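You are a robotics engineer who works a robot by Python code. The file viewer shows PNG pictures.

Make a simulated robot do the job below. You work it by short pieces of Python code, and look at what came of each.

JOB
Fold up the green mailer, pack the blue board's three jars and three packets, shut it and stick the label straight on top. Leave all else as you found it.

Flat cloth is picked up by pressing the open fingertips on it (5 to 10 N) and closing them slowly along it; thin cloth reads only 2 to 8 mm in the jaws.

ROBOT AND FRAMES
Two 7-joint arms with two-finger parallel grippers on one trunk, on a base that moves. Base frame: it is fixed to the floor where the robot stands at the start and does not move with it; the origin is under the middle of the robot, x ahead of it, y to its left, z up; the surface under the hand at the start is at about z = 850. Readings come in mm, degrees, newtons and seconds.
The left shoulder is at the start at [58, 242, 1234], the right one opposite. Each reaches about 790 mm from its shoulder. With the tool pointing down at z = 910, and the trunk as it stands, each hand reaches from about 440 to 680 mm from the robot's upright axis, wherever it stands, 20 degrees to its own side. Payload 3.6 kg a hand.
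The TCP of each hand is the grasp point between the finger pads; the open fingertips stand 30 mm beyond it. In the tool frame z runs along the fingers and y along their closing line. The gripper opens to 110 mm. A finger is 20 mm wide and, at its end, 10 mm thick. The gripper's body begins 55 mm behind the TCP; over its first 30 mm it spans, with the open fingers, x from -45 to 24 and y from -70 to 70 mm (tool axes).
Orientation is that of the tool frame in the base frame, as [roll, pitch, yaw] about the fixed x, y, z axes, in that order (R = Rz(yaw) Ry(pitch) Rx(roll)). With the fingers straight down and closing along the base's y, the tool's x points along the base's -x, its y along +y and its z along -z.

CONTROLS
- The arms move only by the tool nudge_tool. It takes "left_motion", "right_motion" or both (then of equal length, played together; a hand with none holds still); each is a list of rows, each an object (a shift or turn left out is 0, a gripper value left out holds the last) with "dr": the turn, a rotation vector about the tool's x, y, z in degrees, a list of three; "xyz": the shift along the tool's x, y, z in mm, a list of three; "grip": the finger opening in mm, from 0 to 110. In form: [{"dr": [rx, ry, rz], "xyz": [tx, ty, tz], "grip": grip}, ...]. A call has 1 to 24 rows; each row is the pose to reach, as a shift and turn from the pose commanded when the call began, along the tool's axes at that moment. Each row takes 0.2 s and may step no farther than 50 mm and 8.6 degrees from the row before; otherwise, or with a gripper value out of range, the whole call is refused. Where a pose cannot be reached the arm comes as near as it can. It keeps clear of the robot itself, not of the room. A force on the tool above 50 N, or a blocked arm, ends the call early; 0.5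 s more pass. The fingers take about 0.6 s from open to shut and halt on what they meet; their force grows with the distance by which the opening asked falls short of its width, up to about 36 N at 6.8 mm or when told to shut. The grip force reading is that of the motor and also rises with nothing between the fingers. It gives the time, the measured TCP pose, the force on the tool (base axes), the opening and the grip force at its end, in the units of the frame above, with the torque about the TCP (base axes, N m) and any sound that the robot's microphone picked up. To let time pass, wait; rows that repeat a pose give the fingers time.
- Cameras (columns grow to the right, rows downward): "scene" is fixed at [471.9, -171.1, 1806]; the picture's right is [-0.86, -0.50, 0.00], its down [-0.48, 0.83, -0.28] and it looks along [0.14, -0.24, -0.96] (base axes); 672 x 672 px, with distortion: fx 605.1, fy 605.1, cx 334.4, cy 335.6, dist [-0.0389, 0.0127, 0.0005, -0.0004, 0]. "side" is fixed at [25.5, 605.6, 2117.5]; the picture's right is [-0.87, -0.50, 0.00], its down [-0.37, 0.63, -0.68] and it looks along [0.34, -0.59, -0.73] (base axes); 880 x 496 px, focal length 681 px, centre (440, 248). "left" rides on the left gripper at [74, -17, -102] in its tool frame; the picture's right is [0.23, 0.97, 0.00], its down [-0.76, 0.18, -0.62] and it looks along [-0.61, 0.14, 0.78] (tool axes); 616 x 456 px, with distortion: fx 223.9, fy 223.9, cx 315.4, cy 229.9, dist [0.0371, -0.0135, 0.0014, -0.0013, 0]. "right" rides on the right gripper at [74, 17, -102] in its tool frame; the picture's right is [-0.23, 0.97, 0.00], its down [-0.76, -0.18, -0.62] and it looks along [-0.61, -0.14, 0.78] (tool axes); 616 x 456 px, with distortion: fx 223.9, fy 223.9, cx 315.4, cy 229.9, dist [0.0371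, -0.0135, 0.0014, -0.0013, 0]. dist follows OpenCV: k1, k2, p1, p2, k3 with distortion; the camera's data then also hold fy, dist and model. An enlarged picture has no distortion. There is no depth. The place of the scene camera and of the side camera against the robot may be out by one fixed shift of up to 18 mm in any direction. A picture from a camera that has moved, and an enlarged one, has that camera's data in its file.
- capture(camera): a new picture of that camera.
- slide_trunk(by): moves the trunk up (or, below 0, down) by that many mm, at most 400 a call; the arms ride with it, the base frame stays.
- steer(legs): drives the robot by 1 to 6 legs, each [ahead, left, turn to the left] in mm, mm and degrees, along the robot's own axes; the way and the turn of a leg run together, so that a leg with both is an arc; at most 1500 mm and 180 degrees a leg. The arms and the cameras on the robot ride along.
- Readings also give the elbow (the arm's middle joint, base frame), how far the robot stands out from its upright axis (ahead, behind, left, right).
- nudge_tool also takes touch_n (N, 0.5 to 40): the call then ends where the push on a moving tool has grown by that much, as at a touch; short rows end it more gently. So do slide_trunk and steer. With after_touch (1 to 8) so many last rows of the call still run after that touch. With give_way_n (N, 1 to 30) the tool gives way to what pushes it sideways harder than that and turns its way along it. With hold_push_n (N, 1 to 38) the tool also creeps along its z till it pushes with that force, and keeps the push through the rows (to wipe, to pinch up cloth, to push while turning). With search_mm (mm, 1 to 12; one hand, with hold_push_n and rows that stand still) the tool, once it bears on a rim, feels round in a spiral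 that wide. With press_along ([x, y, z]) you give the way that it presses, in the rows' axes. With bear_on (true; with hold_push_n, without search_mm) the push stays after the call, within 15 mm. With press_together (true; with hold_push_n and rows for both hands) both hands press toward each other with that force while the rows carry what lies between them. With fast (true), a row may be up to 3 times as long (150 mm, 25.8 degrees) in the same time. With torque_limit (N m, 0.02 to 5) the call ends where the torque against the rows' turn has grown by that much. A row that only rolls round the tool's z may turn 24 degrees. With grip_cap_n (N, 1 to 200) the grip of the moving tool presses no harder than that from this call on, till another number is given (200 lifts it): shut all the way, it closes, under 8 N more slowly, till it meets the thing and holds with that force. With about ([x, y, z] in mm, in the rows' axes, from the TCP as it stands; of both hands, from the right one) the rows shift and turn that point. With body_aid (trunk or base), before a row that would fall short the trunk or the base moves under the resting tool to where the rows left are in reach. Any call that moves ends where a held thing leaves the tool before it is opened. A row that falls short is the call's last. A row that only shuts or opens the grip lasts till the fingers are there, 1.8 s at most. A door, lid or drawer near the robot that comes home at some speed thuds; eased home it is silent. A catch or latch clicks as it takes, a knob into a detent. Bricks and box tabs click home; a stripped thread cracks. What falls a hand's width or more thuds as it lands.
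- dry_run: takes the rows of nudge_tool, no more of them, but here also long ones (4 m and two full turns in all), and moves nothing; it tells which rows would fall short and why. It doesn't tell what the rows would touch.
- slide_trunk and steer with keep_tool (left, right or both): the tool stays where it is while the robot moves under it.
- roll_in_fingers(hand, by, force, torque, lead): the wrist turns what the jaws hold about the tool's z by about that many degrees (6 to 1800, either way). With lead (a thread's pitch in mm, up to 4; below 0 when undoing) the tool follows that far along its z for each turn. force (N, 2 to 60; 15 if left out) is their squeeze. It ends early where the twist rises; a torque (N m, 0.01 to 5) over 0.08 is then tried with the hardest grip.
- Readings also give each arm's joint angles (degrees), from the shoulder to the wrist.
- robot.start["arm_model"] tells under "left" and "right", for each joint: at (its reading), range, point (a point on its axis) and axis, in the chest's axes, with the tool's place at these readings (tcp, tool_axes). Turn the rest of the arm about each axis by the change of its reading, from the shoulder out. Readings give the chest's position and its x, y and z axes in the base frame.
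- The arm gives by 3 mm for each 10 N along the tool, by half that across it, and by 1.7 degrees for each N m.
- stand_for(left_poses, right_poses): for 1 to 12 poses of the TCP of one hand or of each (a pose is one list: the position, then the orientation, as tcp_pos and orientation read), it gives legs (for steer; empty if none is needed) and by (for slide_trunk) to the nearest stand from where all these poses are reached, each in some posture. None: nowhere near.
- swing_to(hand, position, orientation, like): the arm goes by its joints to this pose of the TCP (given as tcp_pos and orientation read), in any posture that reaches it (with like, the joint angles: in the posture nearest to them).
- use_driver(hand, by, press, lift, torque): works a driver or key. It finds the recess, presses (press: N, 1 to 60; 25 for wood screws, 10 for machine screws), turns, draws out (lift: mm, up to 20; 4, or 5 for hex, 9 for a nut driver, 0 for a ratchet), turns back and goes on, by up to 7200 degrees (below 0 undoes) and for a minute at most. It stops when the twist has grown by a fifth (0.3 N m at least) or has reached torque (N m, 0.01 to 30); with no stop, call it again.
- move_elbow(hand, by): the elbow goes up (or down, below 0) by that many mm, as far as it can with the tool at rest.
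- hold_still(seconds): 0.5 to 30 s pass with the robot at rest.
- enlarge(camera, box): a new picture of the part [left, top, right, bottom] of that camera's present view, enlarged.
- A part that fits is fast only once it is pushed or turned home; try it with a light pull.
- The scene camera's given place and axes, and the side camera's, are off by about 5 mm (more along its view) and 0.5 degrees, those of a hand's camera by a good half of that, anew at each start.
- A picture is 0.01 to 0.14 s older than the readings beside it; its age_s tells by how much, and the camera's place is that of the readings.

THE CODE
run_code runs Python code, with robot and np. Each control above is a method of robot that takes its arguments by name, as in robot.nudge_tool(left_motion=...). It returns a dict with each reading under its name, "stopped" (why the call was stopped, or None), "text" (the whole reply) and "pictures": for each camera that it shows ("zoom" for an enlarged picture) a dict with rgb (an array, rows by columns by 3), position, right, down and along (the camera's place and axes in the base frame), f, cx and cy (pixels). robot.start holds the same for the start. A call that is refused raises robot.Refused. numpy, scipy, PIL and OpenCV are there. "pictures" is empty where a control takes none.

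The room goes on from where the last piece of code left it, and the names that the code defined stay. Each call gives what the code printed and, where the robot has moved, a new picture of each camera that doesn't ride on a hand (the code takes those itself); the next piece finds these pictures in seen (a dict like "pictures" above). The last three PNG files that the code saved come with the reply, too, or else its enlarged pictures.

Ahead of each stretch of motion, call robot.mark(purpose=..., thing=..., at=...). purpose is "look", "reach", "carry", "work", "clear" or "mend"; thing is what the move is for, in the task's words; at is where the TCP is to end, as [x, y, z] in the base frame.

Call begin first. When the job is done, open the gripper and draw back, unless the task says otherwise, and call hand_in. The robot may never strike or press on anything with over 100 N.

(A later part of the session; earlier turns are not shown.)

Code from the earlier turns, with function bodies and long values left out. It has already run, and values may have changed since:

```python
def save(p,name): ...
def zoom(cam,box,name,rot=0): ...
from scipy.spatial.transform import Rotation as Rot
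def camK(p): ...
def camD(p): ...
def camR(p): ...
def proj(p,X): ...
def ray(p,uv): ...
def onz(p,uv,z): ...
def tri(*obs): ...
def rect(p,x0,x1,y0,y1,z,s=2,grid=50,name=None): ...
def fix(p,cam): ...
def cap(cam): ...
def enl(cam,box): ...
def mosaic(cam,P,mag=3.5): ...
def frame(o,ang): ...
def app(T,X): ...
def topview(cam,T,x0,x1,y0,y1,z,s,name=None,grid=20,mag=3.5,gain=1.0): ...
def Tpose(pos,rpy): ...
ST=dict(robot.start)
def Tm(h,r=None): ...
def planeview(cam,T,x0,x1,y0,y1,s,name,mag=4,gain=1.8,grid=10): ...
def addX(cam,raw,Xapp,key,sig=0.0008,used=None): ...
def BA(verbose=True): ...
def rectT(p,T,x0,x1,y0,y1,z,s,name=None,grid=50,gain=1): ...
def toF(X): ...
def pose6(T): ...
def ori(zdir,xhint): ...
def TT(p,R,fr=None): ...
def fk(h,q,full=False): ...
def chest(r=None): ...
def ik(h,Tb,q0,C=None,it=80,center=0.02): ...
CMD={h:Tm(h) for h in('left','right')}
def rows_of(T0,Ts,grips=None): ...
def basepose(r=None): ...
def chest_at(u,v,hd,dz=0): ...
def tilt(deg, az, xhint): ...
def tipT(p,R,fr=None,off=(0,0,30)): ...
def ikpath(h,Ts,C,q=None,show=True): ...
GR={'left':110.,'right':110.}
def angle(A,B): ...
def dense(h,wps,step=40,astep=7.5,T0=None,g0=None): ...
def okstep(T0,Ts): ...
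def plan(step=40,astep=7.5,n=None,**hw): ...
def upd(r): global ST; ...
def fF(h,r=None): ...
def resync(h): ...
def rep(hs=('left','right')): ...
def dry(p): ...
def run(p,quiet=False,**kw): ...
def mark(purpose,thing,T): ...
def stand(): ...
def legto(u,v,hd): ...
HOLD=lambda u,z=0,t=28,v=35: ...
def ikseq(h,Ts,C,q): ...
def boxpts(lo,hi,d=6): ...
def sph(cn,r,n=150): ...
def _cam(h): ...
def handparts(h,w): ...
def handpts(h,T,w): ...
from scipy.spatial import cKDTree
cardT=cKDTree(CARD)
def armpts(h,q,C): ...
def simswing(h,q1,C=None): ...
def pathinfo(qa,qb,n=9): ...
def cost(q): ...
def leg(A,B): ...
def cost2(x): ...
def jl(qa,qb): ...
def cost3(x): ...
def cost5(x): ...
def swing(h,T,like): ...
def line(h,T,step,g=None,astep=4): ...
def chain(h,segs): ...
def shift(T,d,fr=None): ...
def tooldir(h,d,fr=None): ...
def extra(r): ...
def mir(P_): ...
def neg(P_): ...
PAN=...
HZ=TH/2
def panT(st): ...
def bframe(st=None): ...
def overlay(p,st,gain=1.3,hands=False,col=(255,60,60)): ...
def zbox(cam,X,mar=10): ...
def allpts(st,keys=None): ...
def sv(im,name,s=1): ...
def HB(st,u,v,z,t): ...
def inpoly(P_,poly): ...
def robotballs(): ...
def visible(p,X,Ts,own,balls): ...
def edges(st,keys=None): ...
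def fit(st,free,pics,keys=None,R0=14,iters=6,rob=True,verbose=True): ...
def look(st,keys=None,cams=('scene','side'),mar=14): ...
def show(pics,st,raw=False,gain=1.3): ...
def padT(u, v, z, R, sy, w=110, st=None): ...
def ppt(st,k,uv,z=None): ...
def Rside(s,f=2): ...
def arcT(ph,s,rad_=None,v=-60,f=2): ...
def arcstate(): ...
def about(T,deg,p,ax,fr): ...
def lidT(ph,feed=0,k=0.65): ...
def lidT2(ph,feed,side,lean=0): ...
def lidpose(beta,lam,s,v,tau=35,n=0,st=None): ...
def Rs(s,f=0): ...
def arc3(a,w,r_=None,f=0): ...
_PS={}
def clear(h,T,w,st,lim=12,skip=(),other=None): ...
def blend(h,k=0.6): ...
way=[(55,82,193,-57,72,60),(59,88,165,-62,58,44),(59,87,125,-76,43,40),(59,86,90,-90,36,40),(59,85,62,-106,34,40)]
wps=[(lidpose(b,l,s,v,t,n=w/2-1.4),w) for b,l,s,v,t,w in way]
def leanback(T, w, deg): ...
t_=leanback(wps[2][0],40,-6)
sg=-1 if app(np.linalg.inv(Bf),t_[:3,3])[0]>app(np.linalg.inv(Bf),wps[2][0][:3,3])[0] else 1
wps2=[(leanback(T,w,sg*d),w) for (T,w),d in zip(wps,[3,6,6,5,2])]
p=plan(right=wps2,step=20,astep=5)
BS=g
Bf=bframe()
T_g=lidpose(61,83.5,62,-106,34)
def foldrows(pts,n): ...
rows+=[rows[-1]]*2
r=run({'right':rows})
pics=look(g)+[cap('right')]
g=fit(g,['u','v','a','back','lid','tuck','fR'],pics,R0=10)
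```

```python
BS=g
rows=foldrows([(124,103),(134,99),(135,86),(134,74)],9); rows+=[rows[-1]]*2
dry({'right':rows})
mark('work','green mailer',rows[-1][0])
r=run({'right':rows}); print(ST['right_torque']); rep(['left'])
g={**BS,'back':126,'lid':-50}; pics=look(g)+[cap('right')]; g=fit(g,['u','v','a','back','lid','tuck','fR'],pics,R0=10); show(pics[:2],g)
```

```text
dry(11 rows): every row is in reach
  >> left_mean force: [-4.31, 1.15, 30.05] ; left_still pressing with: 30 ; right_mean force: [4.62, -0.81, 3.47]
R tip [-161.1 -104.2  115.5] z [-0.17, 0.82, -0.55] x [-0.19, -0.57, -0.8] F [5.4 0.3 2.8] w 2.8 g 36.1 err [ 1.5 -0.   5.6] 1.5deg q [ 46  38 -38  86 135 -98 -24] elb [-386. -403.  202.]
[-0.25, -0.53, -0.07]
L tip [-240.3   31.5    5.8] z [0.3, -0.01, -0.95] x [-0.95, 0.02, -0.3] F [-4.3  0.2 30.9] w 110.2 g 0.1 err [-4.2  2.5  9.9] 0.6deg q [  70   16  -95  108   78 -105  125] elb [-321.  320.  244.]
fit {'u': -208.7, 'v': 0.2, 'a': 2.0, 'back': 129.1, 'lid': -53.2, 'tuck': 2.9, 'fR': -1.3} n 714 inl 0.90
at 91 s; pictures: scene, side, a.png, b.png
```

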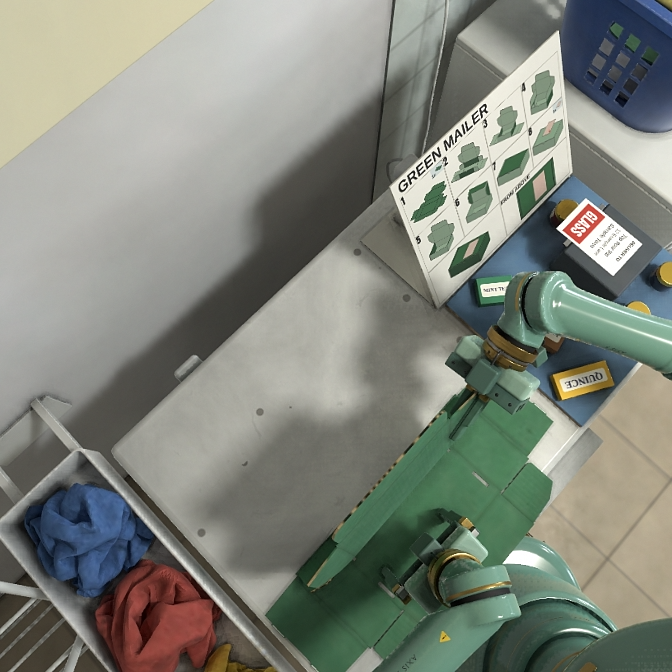

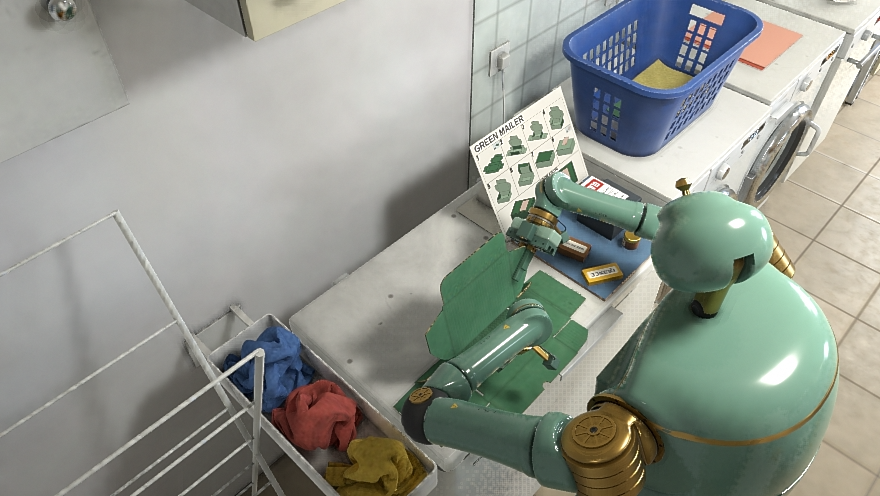

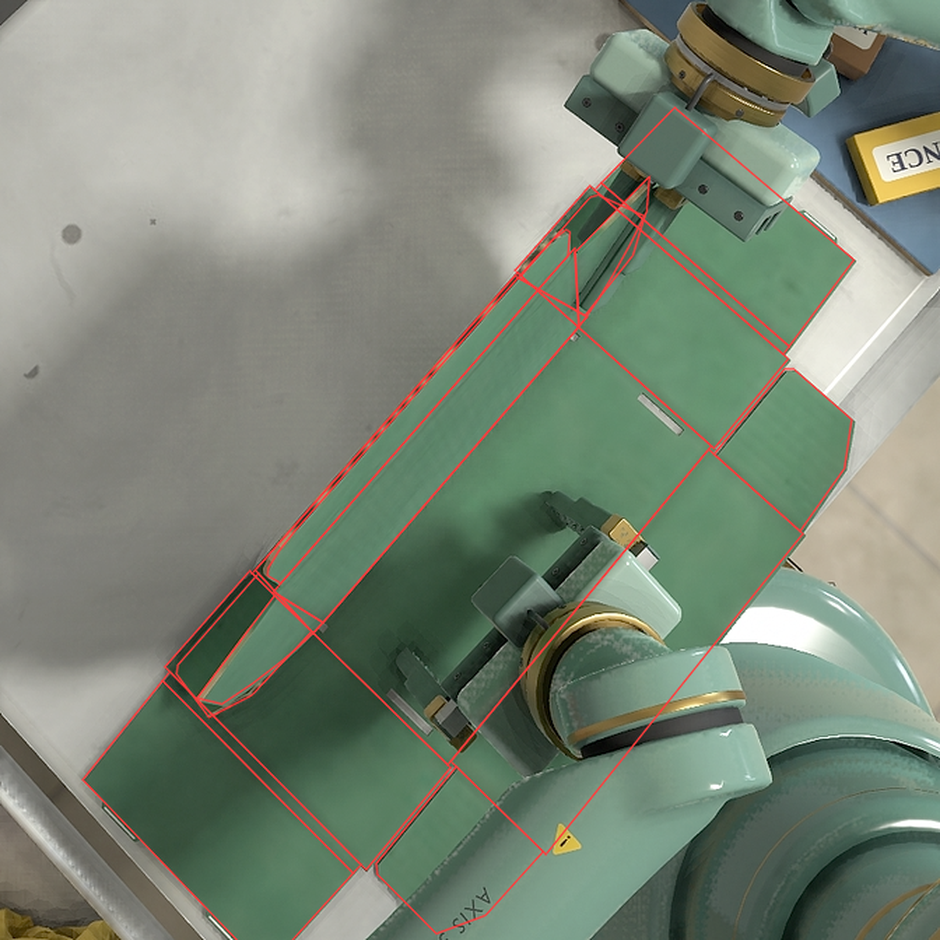

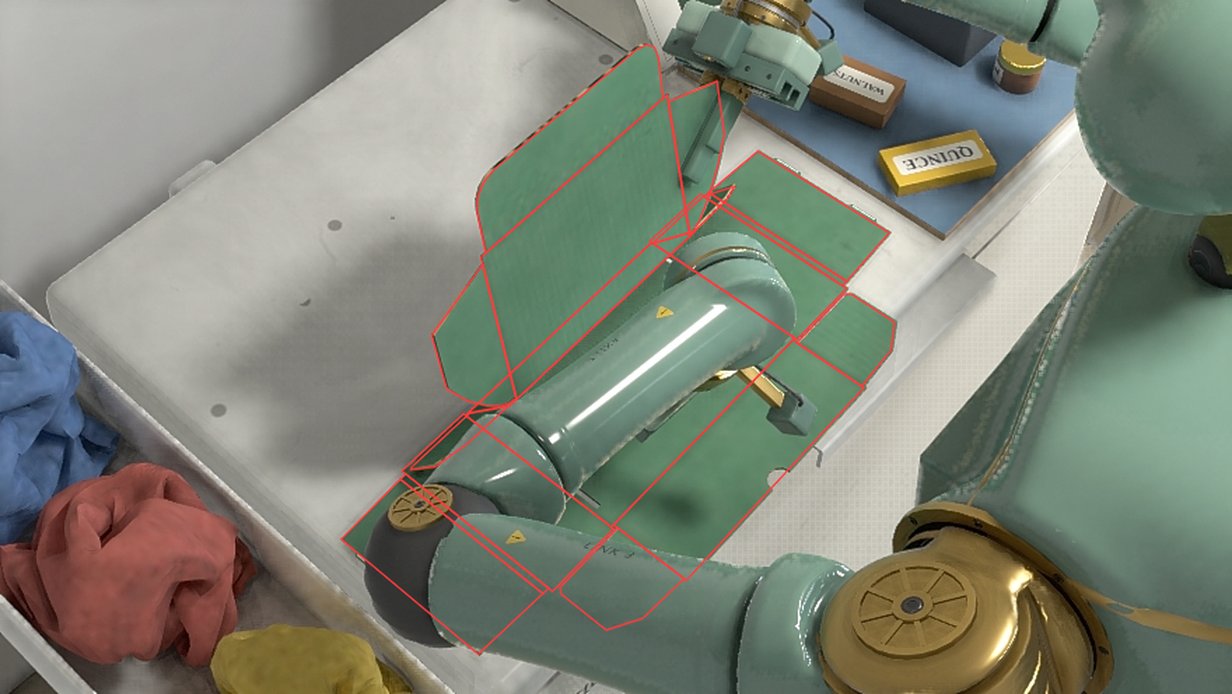

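```python
BS=g
rows=foldrows([(134,74),(90,68)],7); rows+=[(rows[-1][0],25.),(rows[-1][0],56.)]
dry({'right':rows})
mark('work','green mailer',rows[-1][0])
r=run({'right':rows}); rep(['left'])
g={**BS,'back':88,'lid':-20}; pics=look(g)+[cap('right')]; g=fit(g,['u','v','a','back','lid','tuck','fR'],pics,R0=16); show(pics,g)
```

```text
dry(9 rows): every row is in reach
  >> left_mean force: [-3.82, 0.81, 30.13] ; left_still pressing with: 30 ; right_mean force: [0.07, -0.03, -0.14]
R tip [-109.2 -101.   127.7] z [-0.24, 0.82, -0.52] x [-0.29, -0.58, -0.76] F [ 0.9  0.4 -1. ] w 56.5 g 0.3 err [-0.2  1.6  0.7] 0.6deg q [  59   30  -43   64  143 -109  -21] elb [-332. -361.  232.]
L tip [-240.    31.8    5.8] z [0.31, -0.01, -0.95] x [-0.95, 0.02, -0.31] F [-4.2 -0.6 30.1] w 110.1 g 0.1 err [-4.   2.7  9.9] 0.4deg q [  70   16  -95  108   78 -105  126] elb [-321.  320.  244.]
fit {'u': -209.6, 'v': 0.2, 'a': 2.2, 'back': 79.8, 'lid': -20.9, 'tuck': 35.9, 'fR': 1.1} n 740 inl 0.88
at 94 s; pictures: scene, side, a.png, b.png, c.png
```

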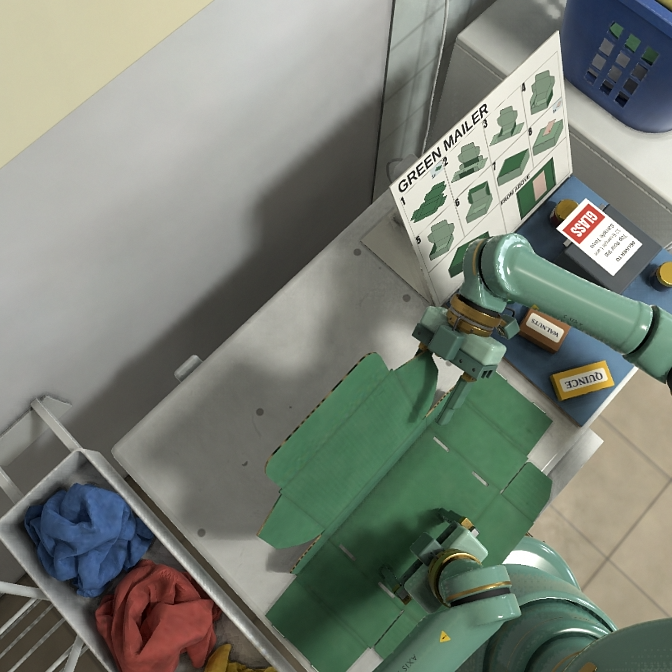

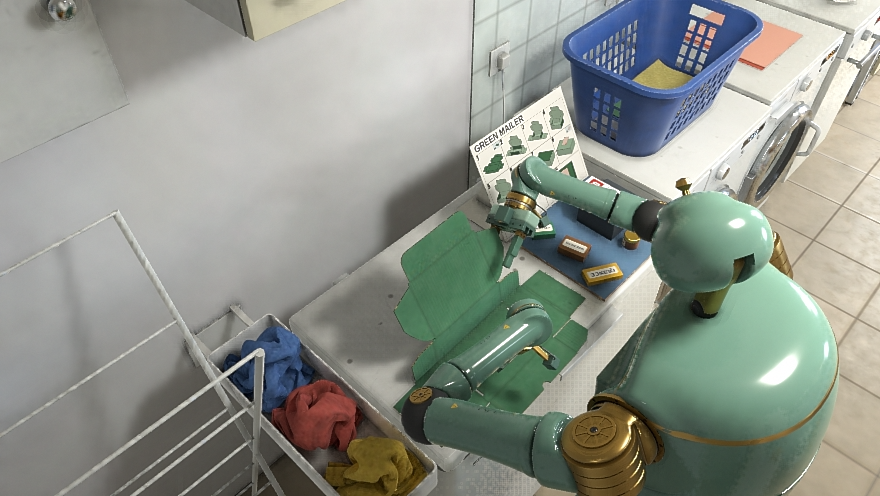

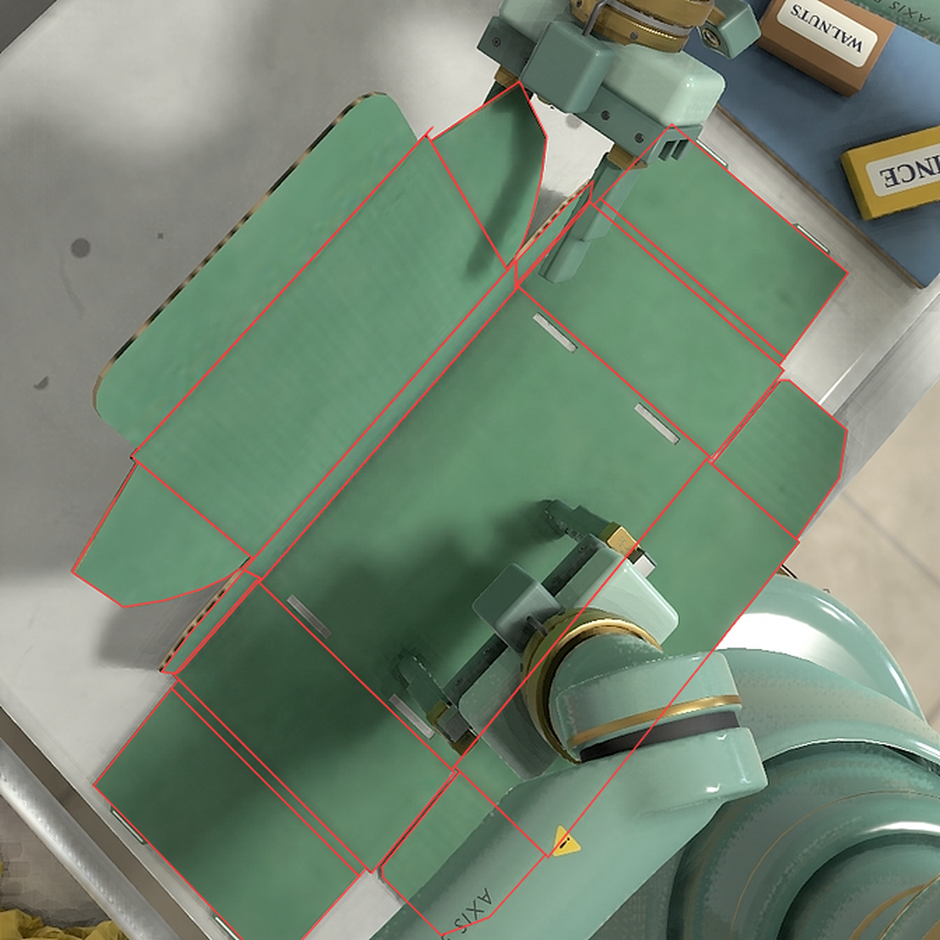

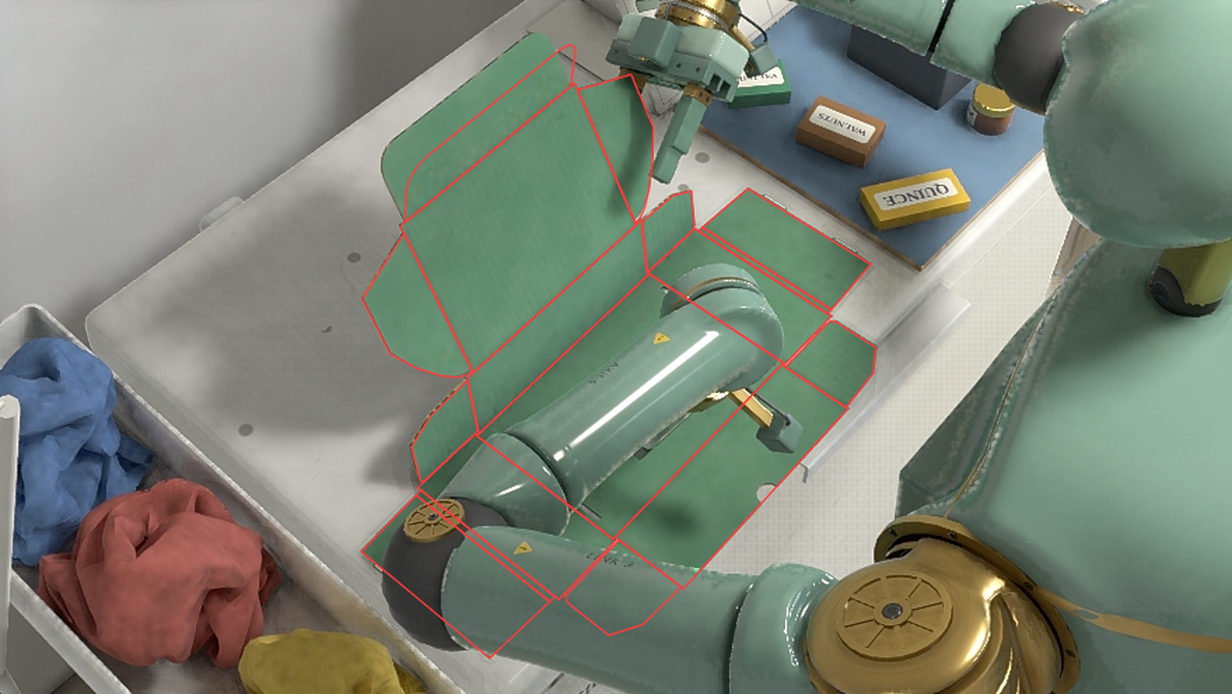

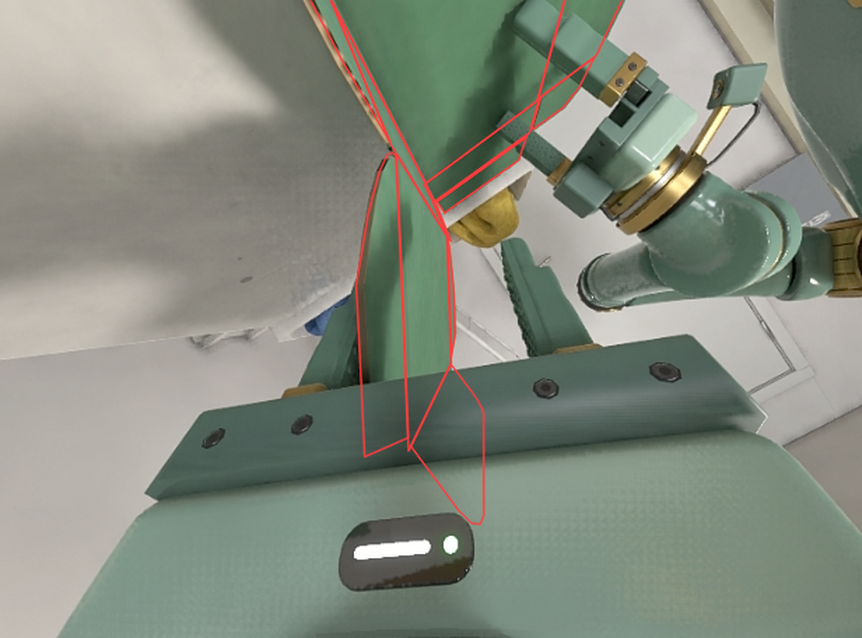

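```python
g['tuck']=0; BS=g; Bf=bframe(); blend('right',0.5)
T_g=lidpose(82,61,62,-106,34)
mark('work','green mailer',lidpose(150,88,62,-106,34))
rows=line('right',T_g,7,g=0); rows+=[rows[-1]]
rows+=foldrows([(82,61),(110,72),(135,84),(150,90)],12); rows+=[rows[-1]]
print(clear('right',rows[-1][0],2,{**BS,'back':146,'lid':-56},skip=('fR','lid')),clear('left',Tm('left'),110,{**BS,'back':146,'lid':-56},lim=25,skip=('base','oL','front')))
r=dry({'right':rows})
r=run({'right':rows}); print(ST['right_torque']); rep(['left'])
g={**BS,'back':145,'lid':-54}; pics=look(g)+[cap('right')]; g=fit(g,['u','v','a','back','lid','fR'],pics,R0=8); show(pics[:2],g)
```

```text
[] []
dry(17 rows): every row is in reach
  >> left_still pressing with: 30
R tip [-188.3 -105.5  103. ] z [-0.02, 0.83, -0.56] x [0.04, -0.56, -0.83] F [ 3.2  0.9 14.5] w 2.6 g 36.3 err [ 2.9 -0.3  5.5] 1.4deg q [ 33  42 -30 102 122 -86 -36] elb [-435. -424.  178.]
[-0.24, -0.4, -0.09]
L tip [-239.7   31.8    5.9] z [0.31, -0.0, -0.95] x [-0.95, 0.01, -0.31] F [-2.9 -0.9 29.9] w 110.1 g 0.0 err [-3.8  2.7  9.9] 0.4deg q [  70   16  -95  108   78 -105  126] elb [-319.  316.  246.]
fit {'u': -207.8, 'v': 0.3, 'a': 2.2, 'back': 144.4, 'lid': -52.6, 'fR': -1.2} n 645 inl 0.87
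at 98 s; pictures: scene, side, a.png, b.png
```

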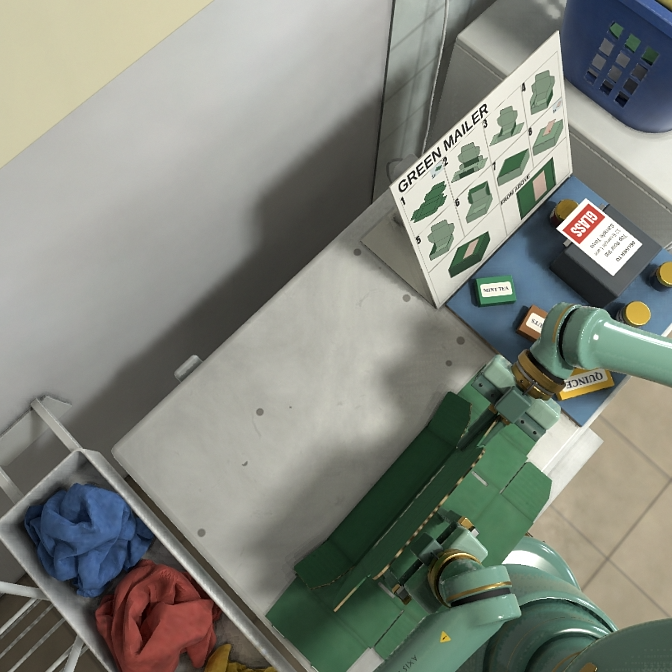

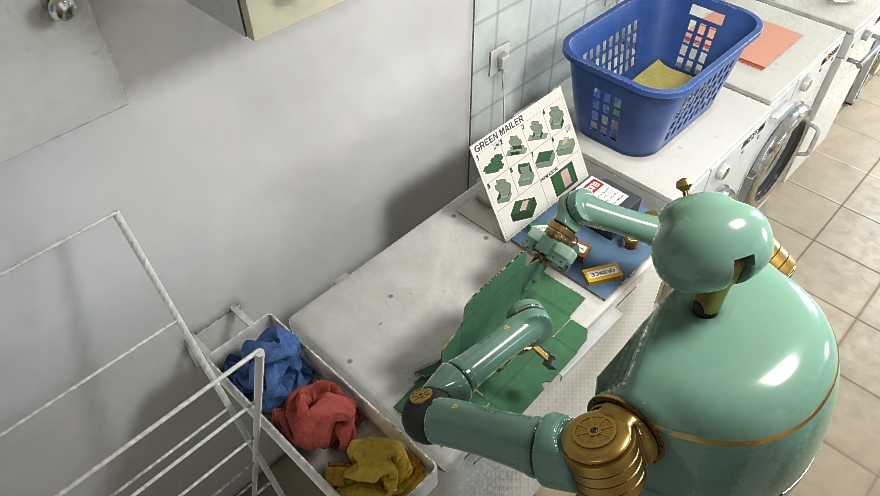

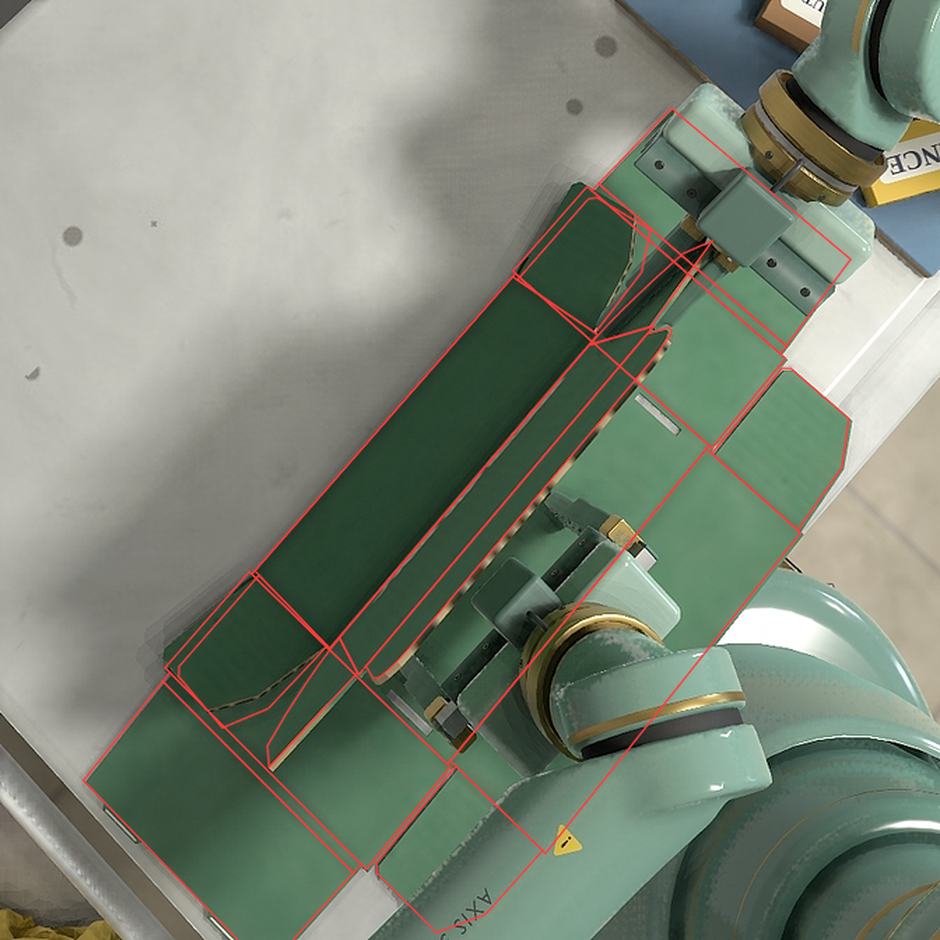

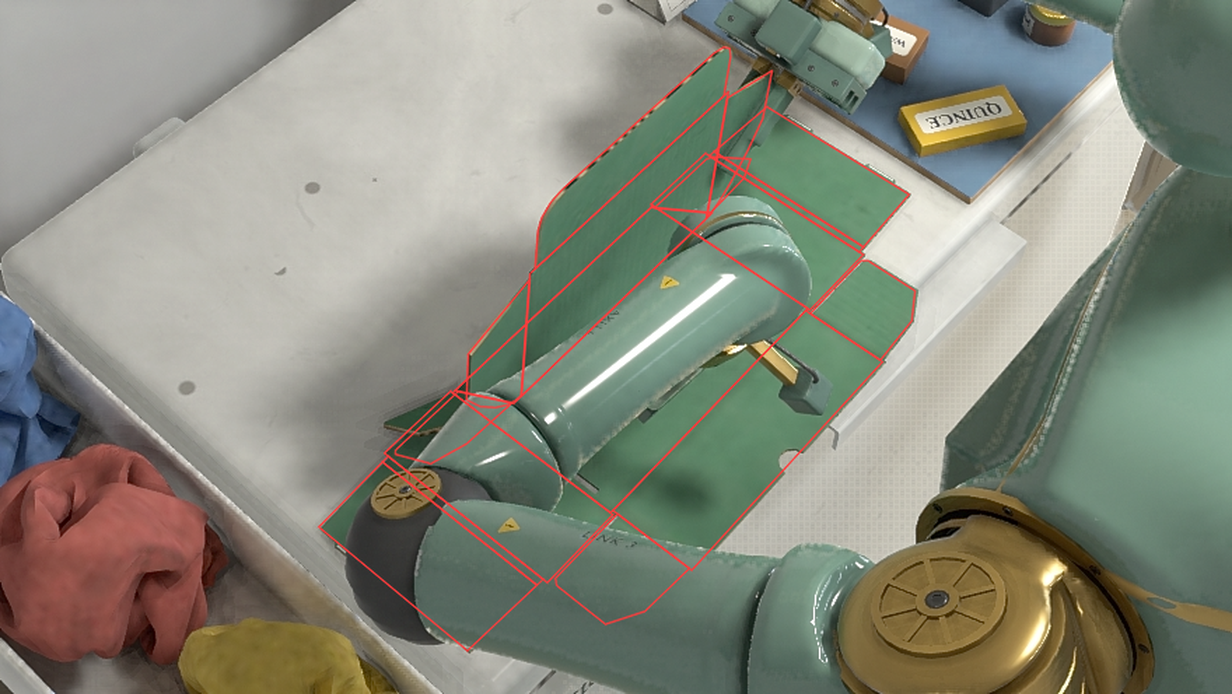

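```python
BS=g
rows=foldrows([(150,90),(130,82),(91,68)],8); rows+=[(rows[-1][0],25.),(rows[-1][0],60.)]
mark('work','green mailer',rows[-1][0])
r=run({'right':rows}); rep(['left'])
g={**BS,'back':88,'lid':-21}; pics=look(g)+[cap('right')]; g=fit(g,['u','v','a','back','lid'],pics,R0=12); g=fit(g,['back','lid','tuck','fR','fL','eBR','eBL'],pics,R0=6); show(pics,g)
```

```text
>> left_mean force: [-3.39, 0.71, 29.32] ; left_still pressing with: 30 ; right_mean force: [0.08, -0.6, -0.09]
R tip [-109.9 -102.2  126.4] z [-0.24, 0.82, -0.52] x [-0.29, -0.57, -0.77] F [0.7 0.2 0.4] w 60.3 g 0.0 err [-1.2 -0.3 -0.8] 0.3deg q [  59   30  -43   63  144 -109  -22] elb [-332. -361.  227.]
L tip [-239.7   31.9    5.9] z [0.31, -0.0, -0.95] x [-0.95, 0.02, -0.31] F [-3.8  0.1 29.6] w 110.1 g 0.0 err [-3.7  2.7  9.9] 0.4deg q [  70   16  -95  108   78 -105  126] elb [-319.  319.  247.]
fit {'u': -209.3, 'v': 0.3, 'a': 2.2, 'back': 78.1, 'lid': -7.6} n 621 inl 0.78
fit {'back': 80.4, 'lid': -23.3, 'tuck': 38.2, 'fR': 1.4, 'fL': 3.3, 'eBR': -4.7, 'eBL': -4.1} n 733 inl 0.84
at 101 s; pictures: scene, side, a.png, b.png, c.png
```

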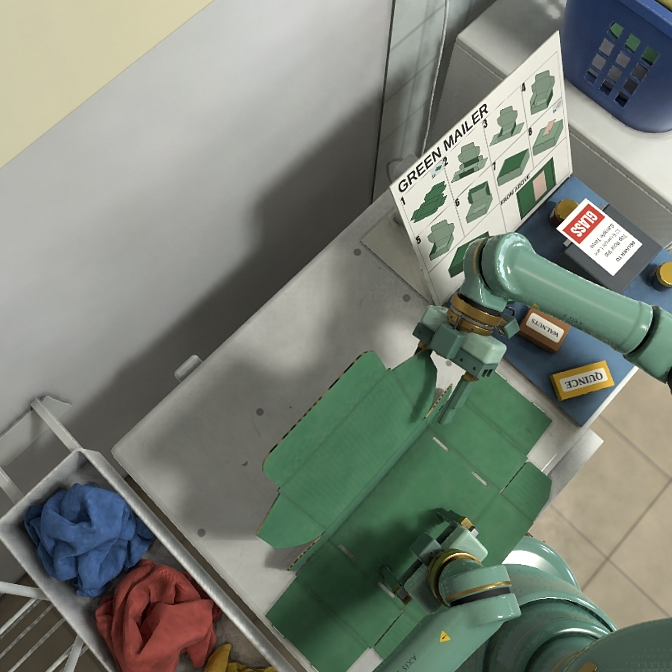

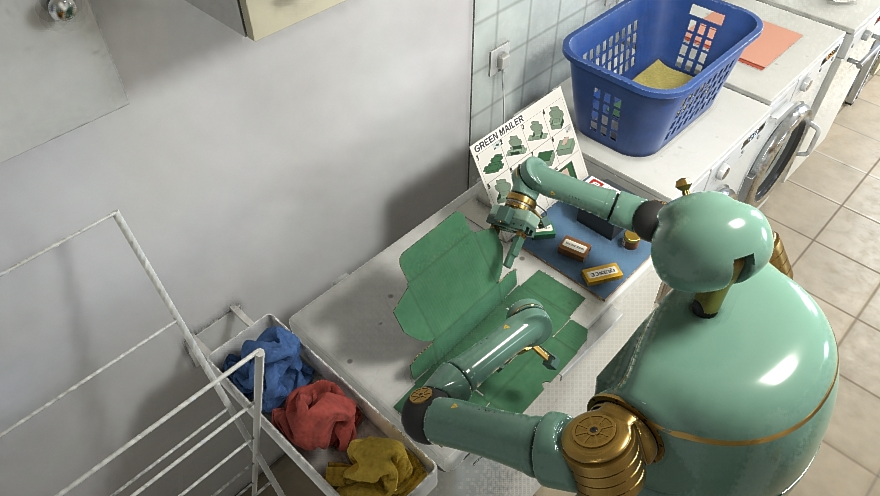

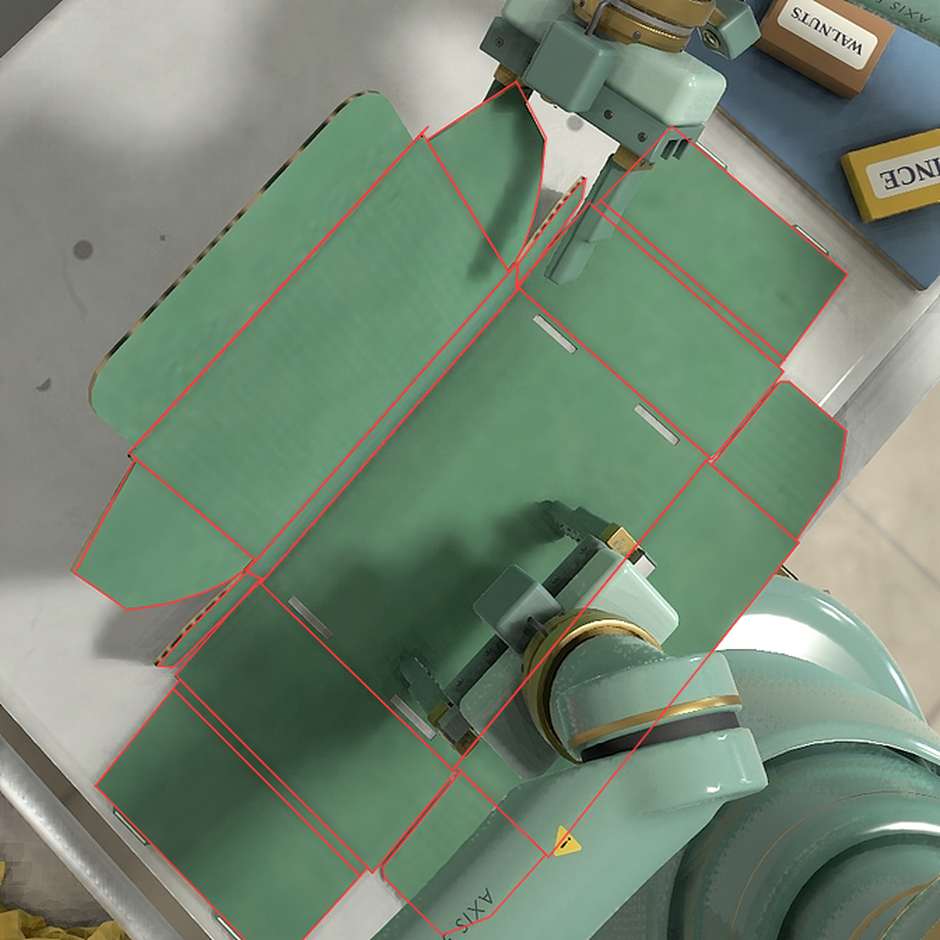

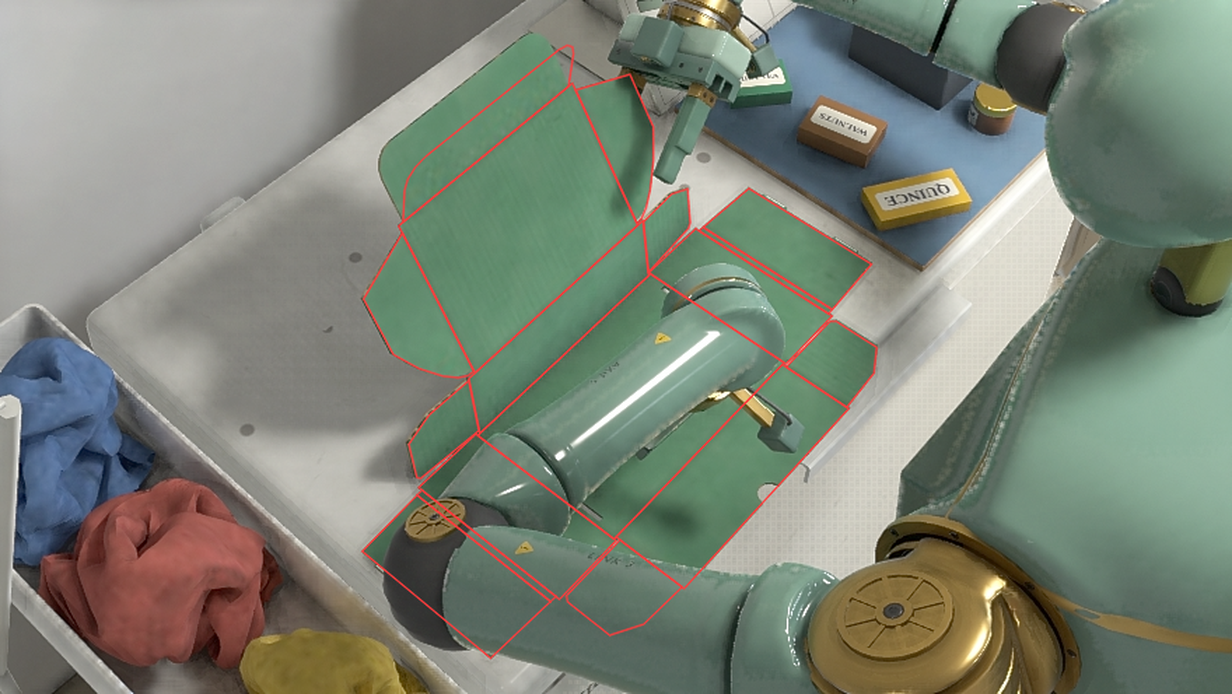

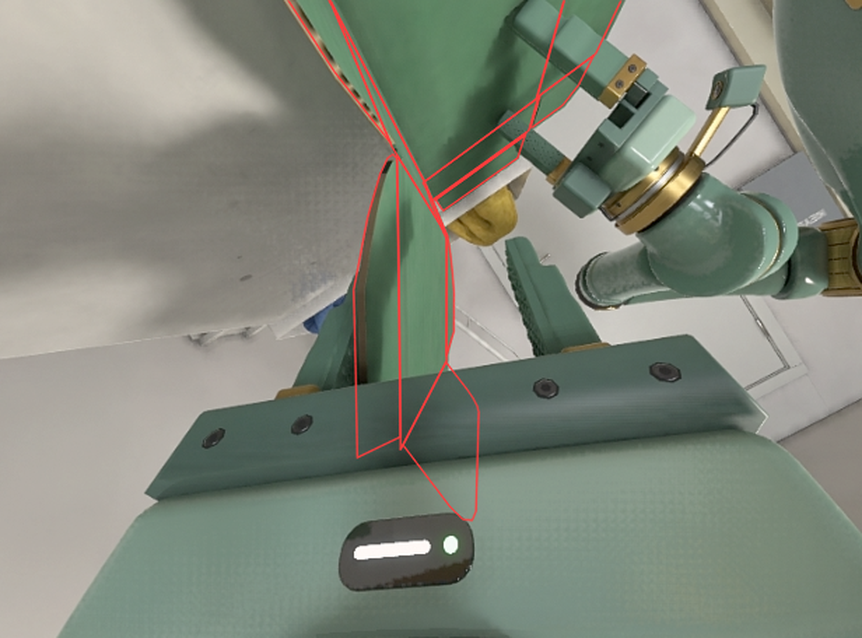

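```python
g['tuck']=0; BS=g
mark('clear','green mailer',CMD['right'])
r=run({'right':[(CMD['right'],110.)]})
pics=look(BS)+[cap('right')]; g=fit({**BS,'back':77,'lid':-25},['u','v','a','back','lid'],pics,keys=[k for k in PAN if k!='tuck'],R0=12); g=fit(g,['back','lid','tuck','fR','fL','eBR','eBL'],pics,R0=4); show(pics,g)
```

```text
>> left_mean force: [-3.36, 0.69, 29.63] ; left_still pressing with: 30 ; right_mean force: [0.11, -0.41, 0.09]
R tip [-109.5 -102.4  126. ] z [-0.24, 0.82, -0.52] x [-0.29, -0.57, -0.77] F [ 0.9 -0.5  0.4] w 109.8 g 0.0 err [-0.9 -0.4 -1.2] 0.3deg q [  59   30  -43   63  144 -109  -22] elb [-332. -361.  232.]
fit {'u': -209.2, 'v': 0.4, 'a': 2.2, 'back': 72.4, 'lid': -23.7} n 683 inl 0.93
fit {'back': 71.9, 'lid': -23.2, 'tuck': 3.7, 'fR': 2.7, 'fL': 4.2, 'eBR': -4.9, 'eBL': -3.1} n 761 inl 0.94
at 102 s; pictures: scene, side, a.png, b.png, c.png
```

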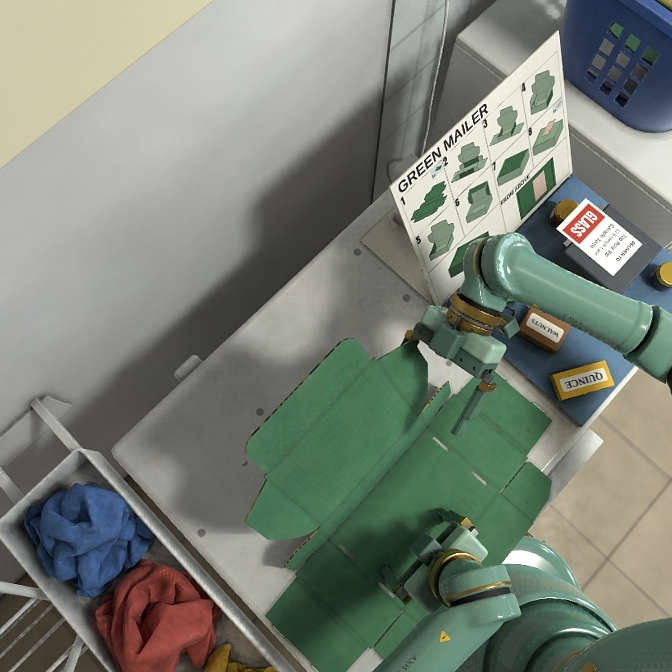

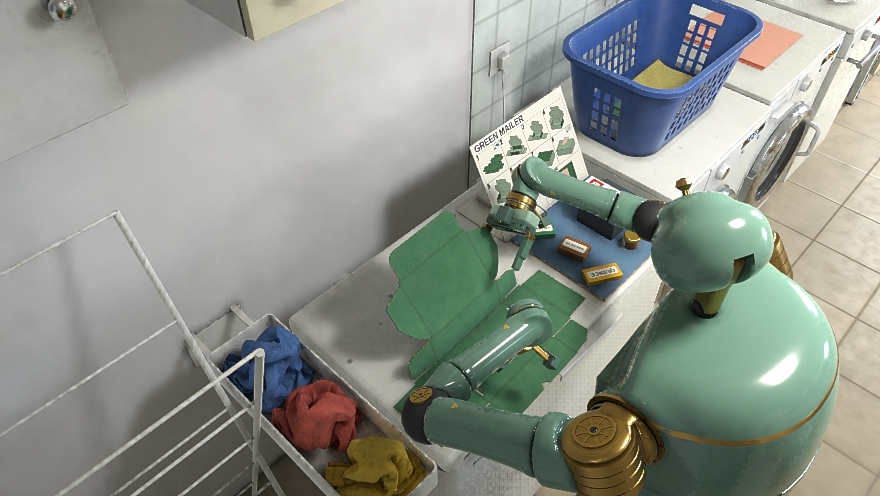

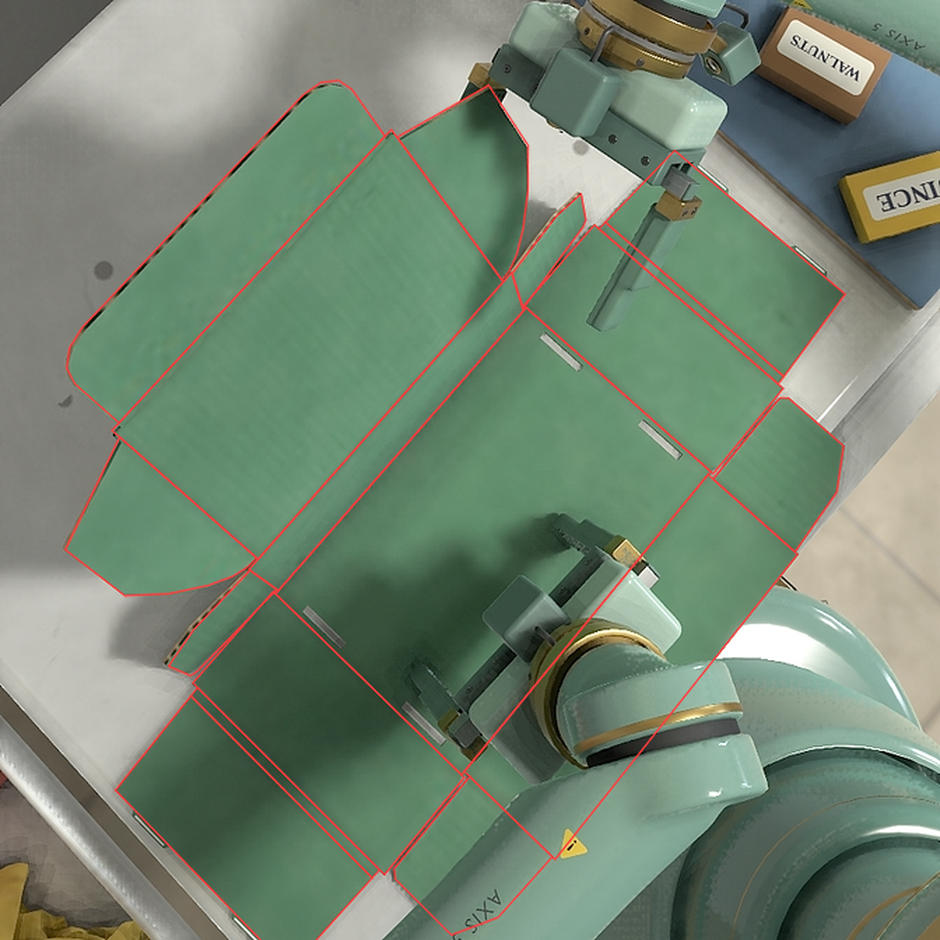

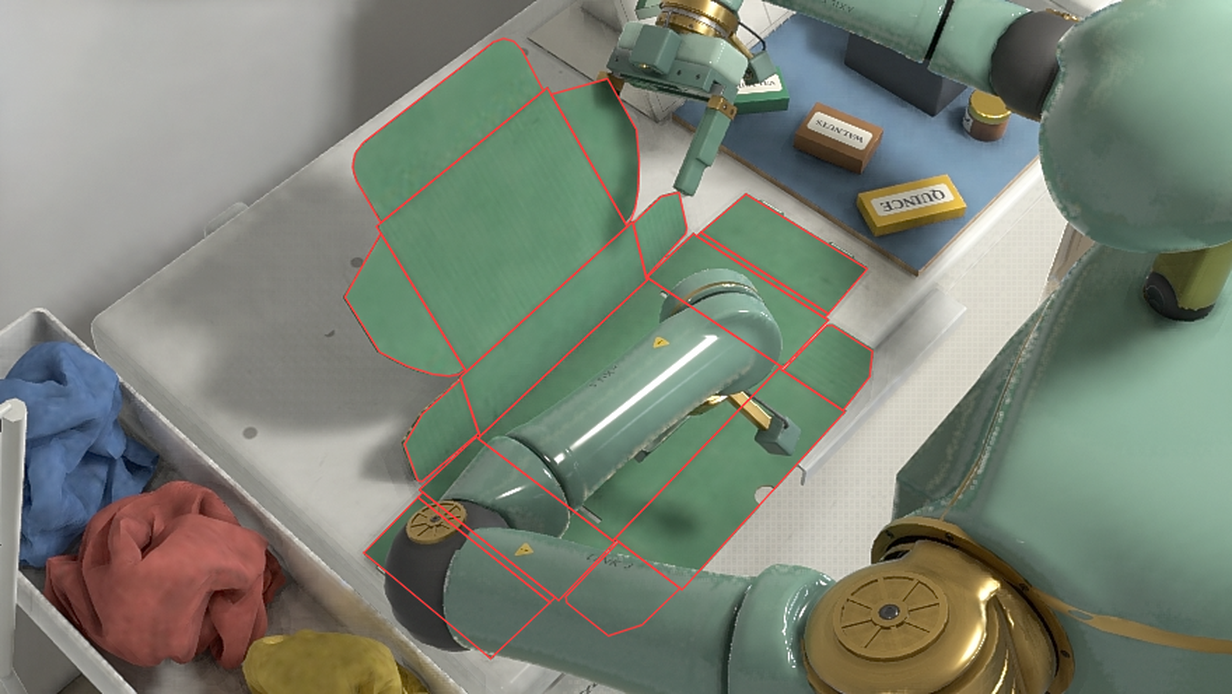

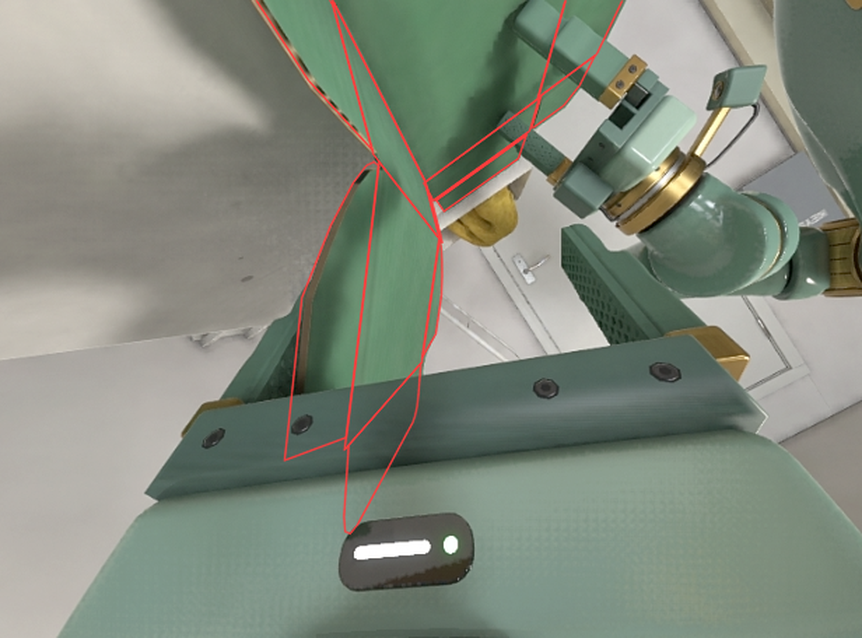

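```python
BS={**g,'tuck':0,'fR':0,'fL':0}; Bf=bframe(); blend('right',0.5)
def earpose(st,k,x,h,tau,n,yaw=0):
    sv_=1 if k[2]=='L' else -1; su=1 if k[1]=='B' else -1
    eh=np.array([su,0,0.]); ex=np.array([0,sv_,0.]); t=np.radians(tau)
    R=ori(-(np.cos(t)*eh+np.sin(t)*ex),ex); R=Rot.from_rotvec(eh*np.radians(yaw)).as_matrix()@R
    return tipT(np.array([73*su,112.5*sv_,HZ+n])+x*ex+h*eh,R,panT(st)[k])
rest={**BS,'back':68,'lid':-24}
Tc=CMD['right']
W1=Tc@np.array([[1,0,0,0],[0,1,0,0],[0,0,1,-80],[0,0,0,1.]]); W1=shift(W1,[6,-8,-6],Bf)
W2=earpose(rest,'eBR',92,72,45,6)
for T,w in ((W1,100),(W2,44),(earpose(rest,'eBR',52,34,42,8),40)): print(app(np.linalg.inv(Bf)@T,[0,0,30]),clear('right',T,w,rest,lim=15))
p=plan(right=[(W1,100),(W2,44)],step=25,astep=6); r=dry(p)
for T,w in p['right']: print(clear('right',T,w,rest,lim=8),end=' ')
if 'fall short' not in r['text']:
    mark('reach','green mailer',W2)
    r=run(p)
    pics=look(rest)+[cap('right')]; g=fit(rest,['u','v','a','back','lid'],pics,keys=[k for k in PAN if k!='tuck'],R0=12); g=fit(g,['back','lid','tuck','fR','fL','eBR','eBL'],pics,R0=4); show(pics,g)
```

```text
[ 118.6 -180.7  162. ] ['f-/fR 11']
[ 101.7 -204.7   67.5] []
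[  82.5 -165.    34.2] ['f-/eBR 11']
dry(8 rows): every row is in reach
['f-/fR -1'] ['f-/fR -1'] ['f-/fR 4'] [] [] [] [] []   >> left_still pressing with: 30
R tip [ -98.3 -200.4   68.1] z [-0.35, 0.69, -0.63] x [-0.18, -0.71, -0.68] F [ 0.1 -0.6 -1. ] w 43.5 g 0.0 err [ 1.4 -0.2  0.7] 0.1deg q [  68   25  -47   31  146 -132  -36] elb [-305. -338.  263.]
fit {'u': -209.1, 'v': 0.1, 'a': 2.2, 'back': 63.4, 'lid': -20.4} n 733 inl 0.89
fit {'back': 63.3, 'lid': -21.9, 'tuck': 3.6, 'fR': 2.0, 'fL': 4.9, 'eBR': -4.4, 'eBL': -3.2} n 811 inl 0.91
at 104 s; pictures: scene, side, a.png, b.png, c.png
```

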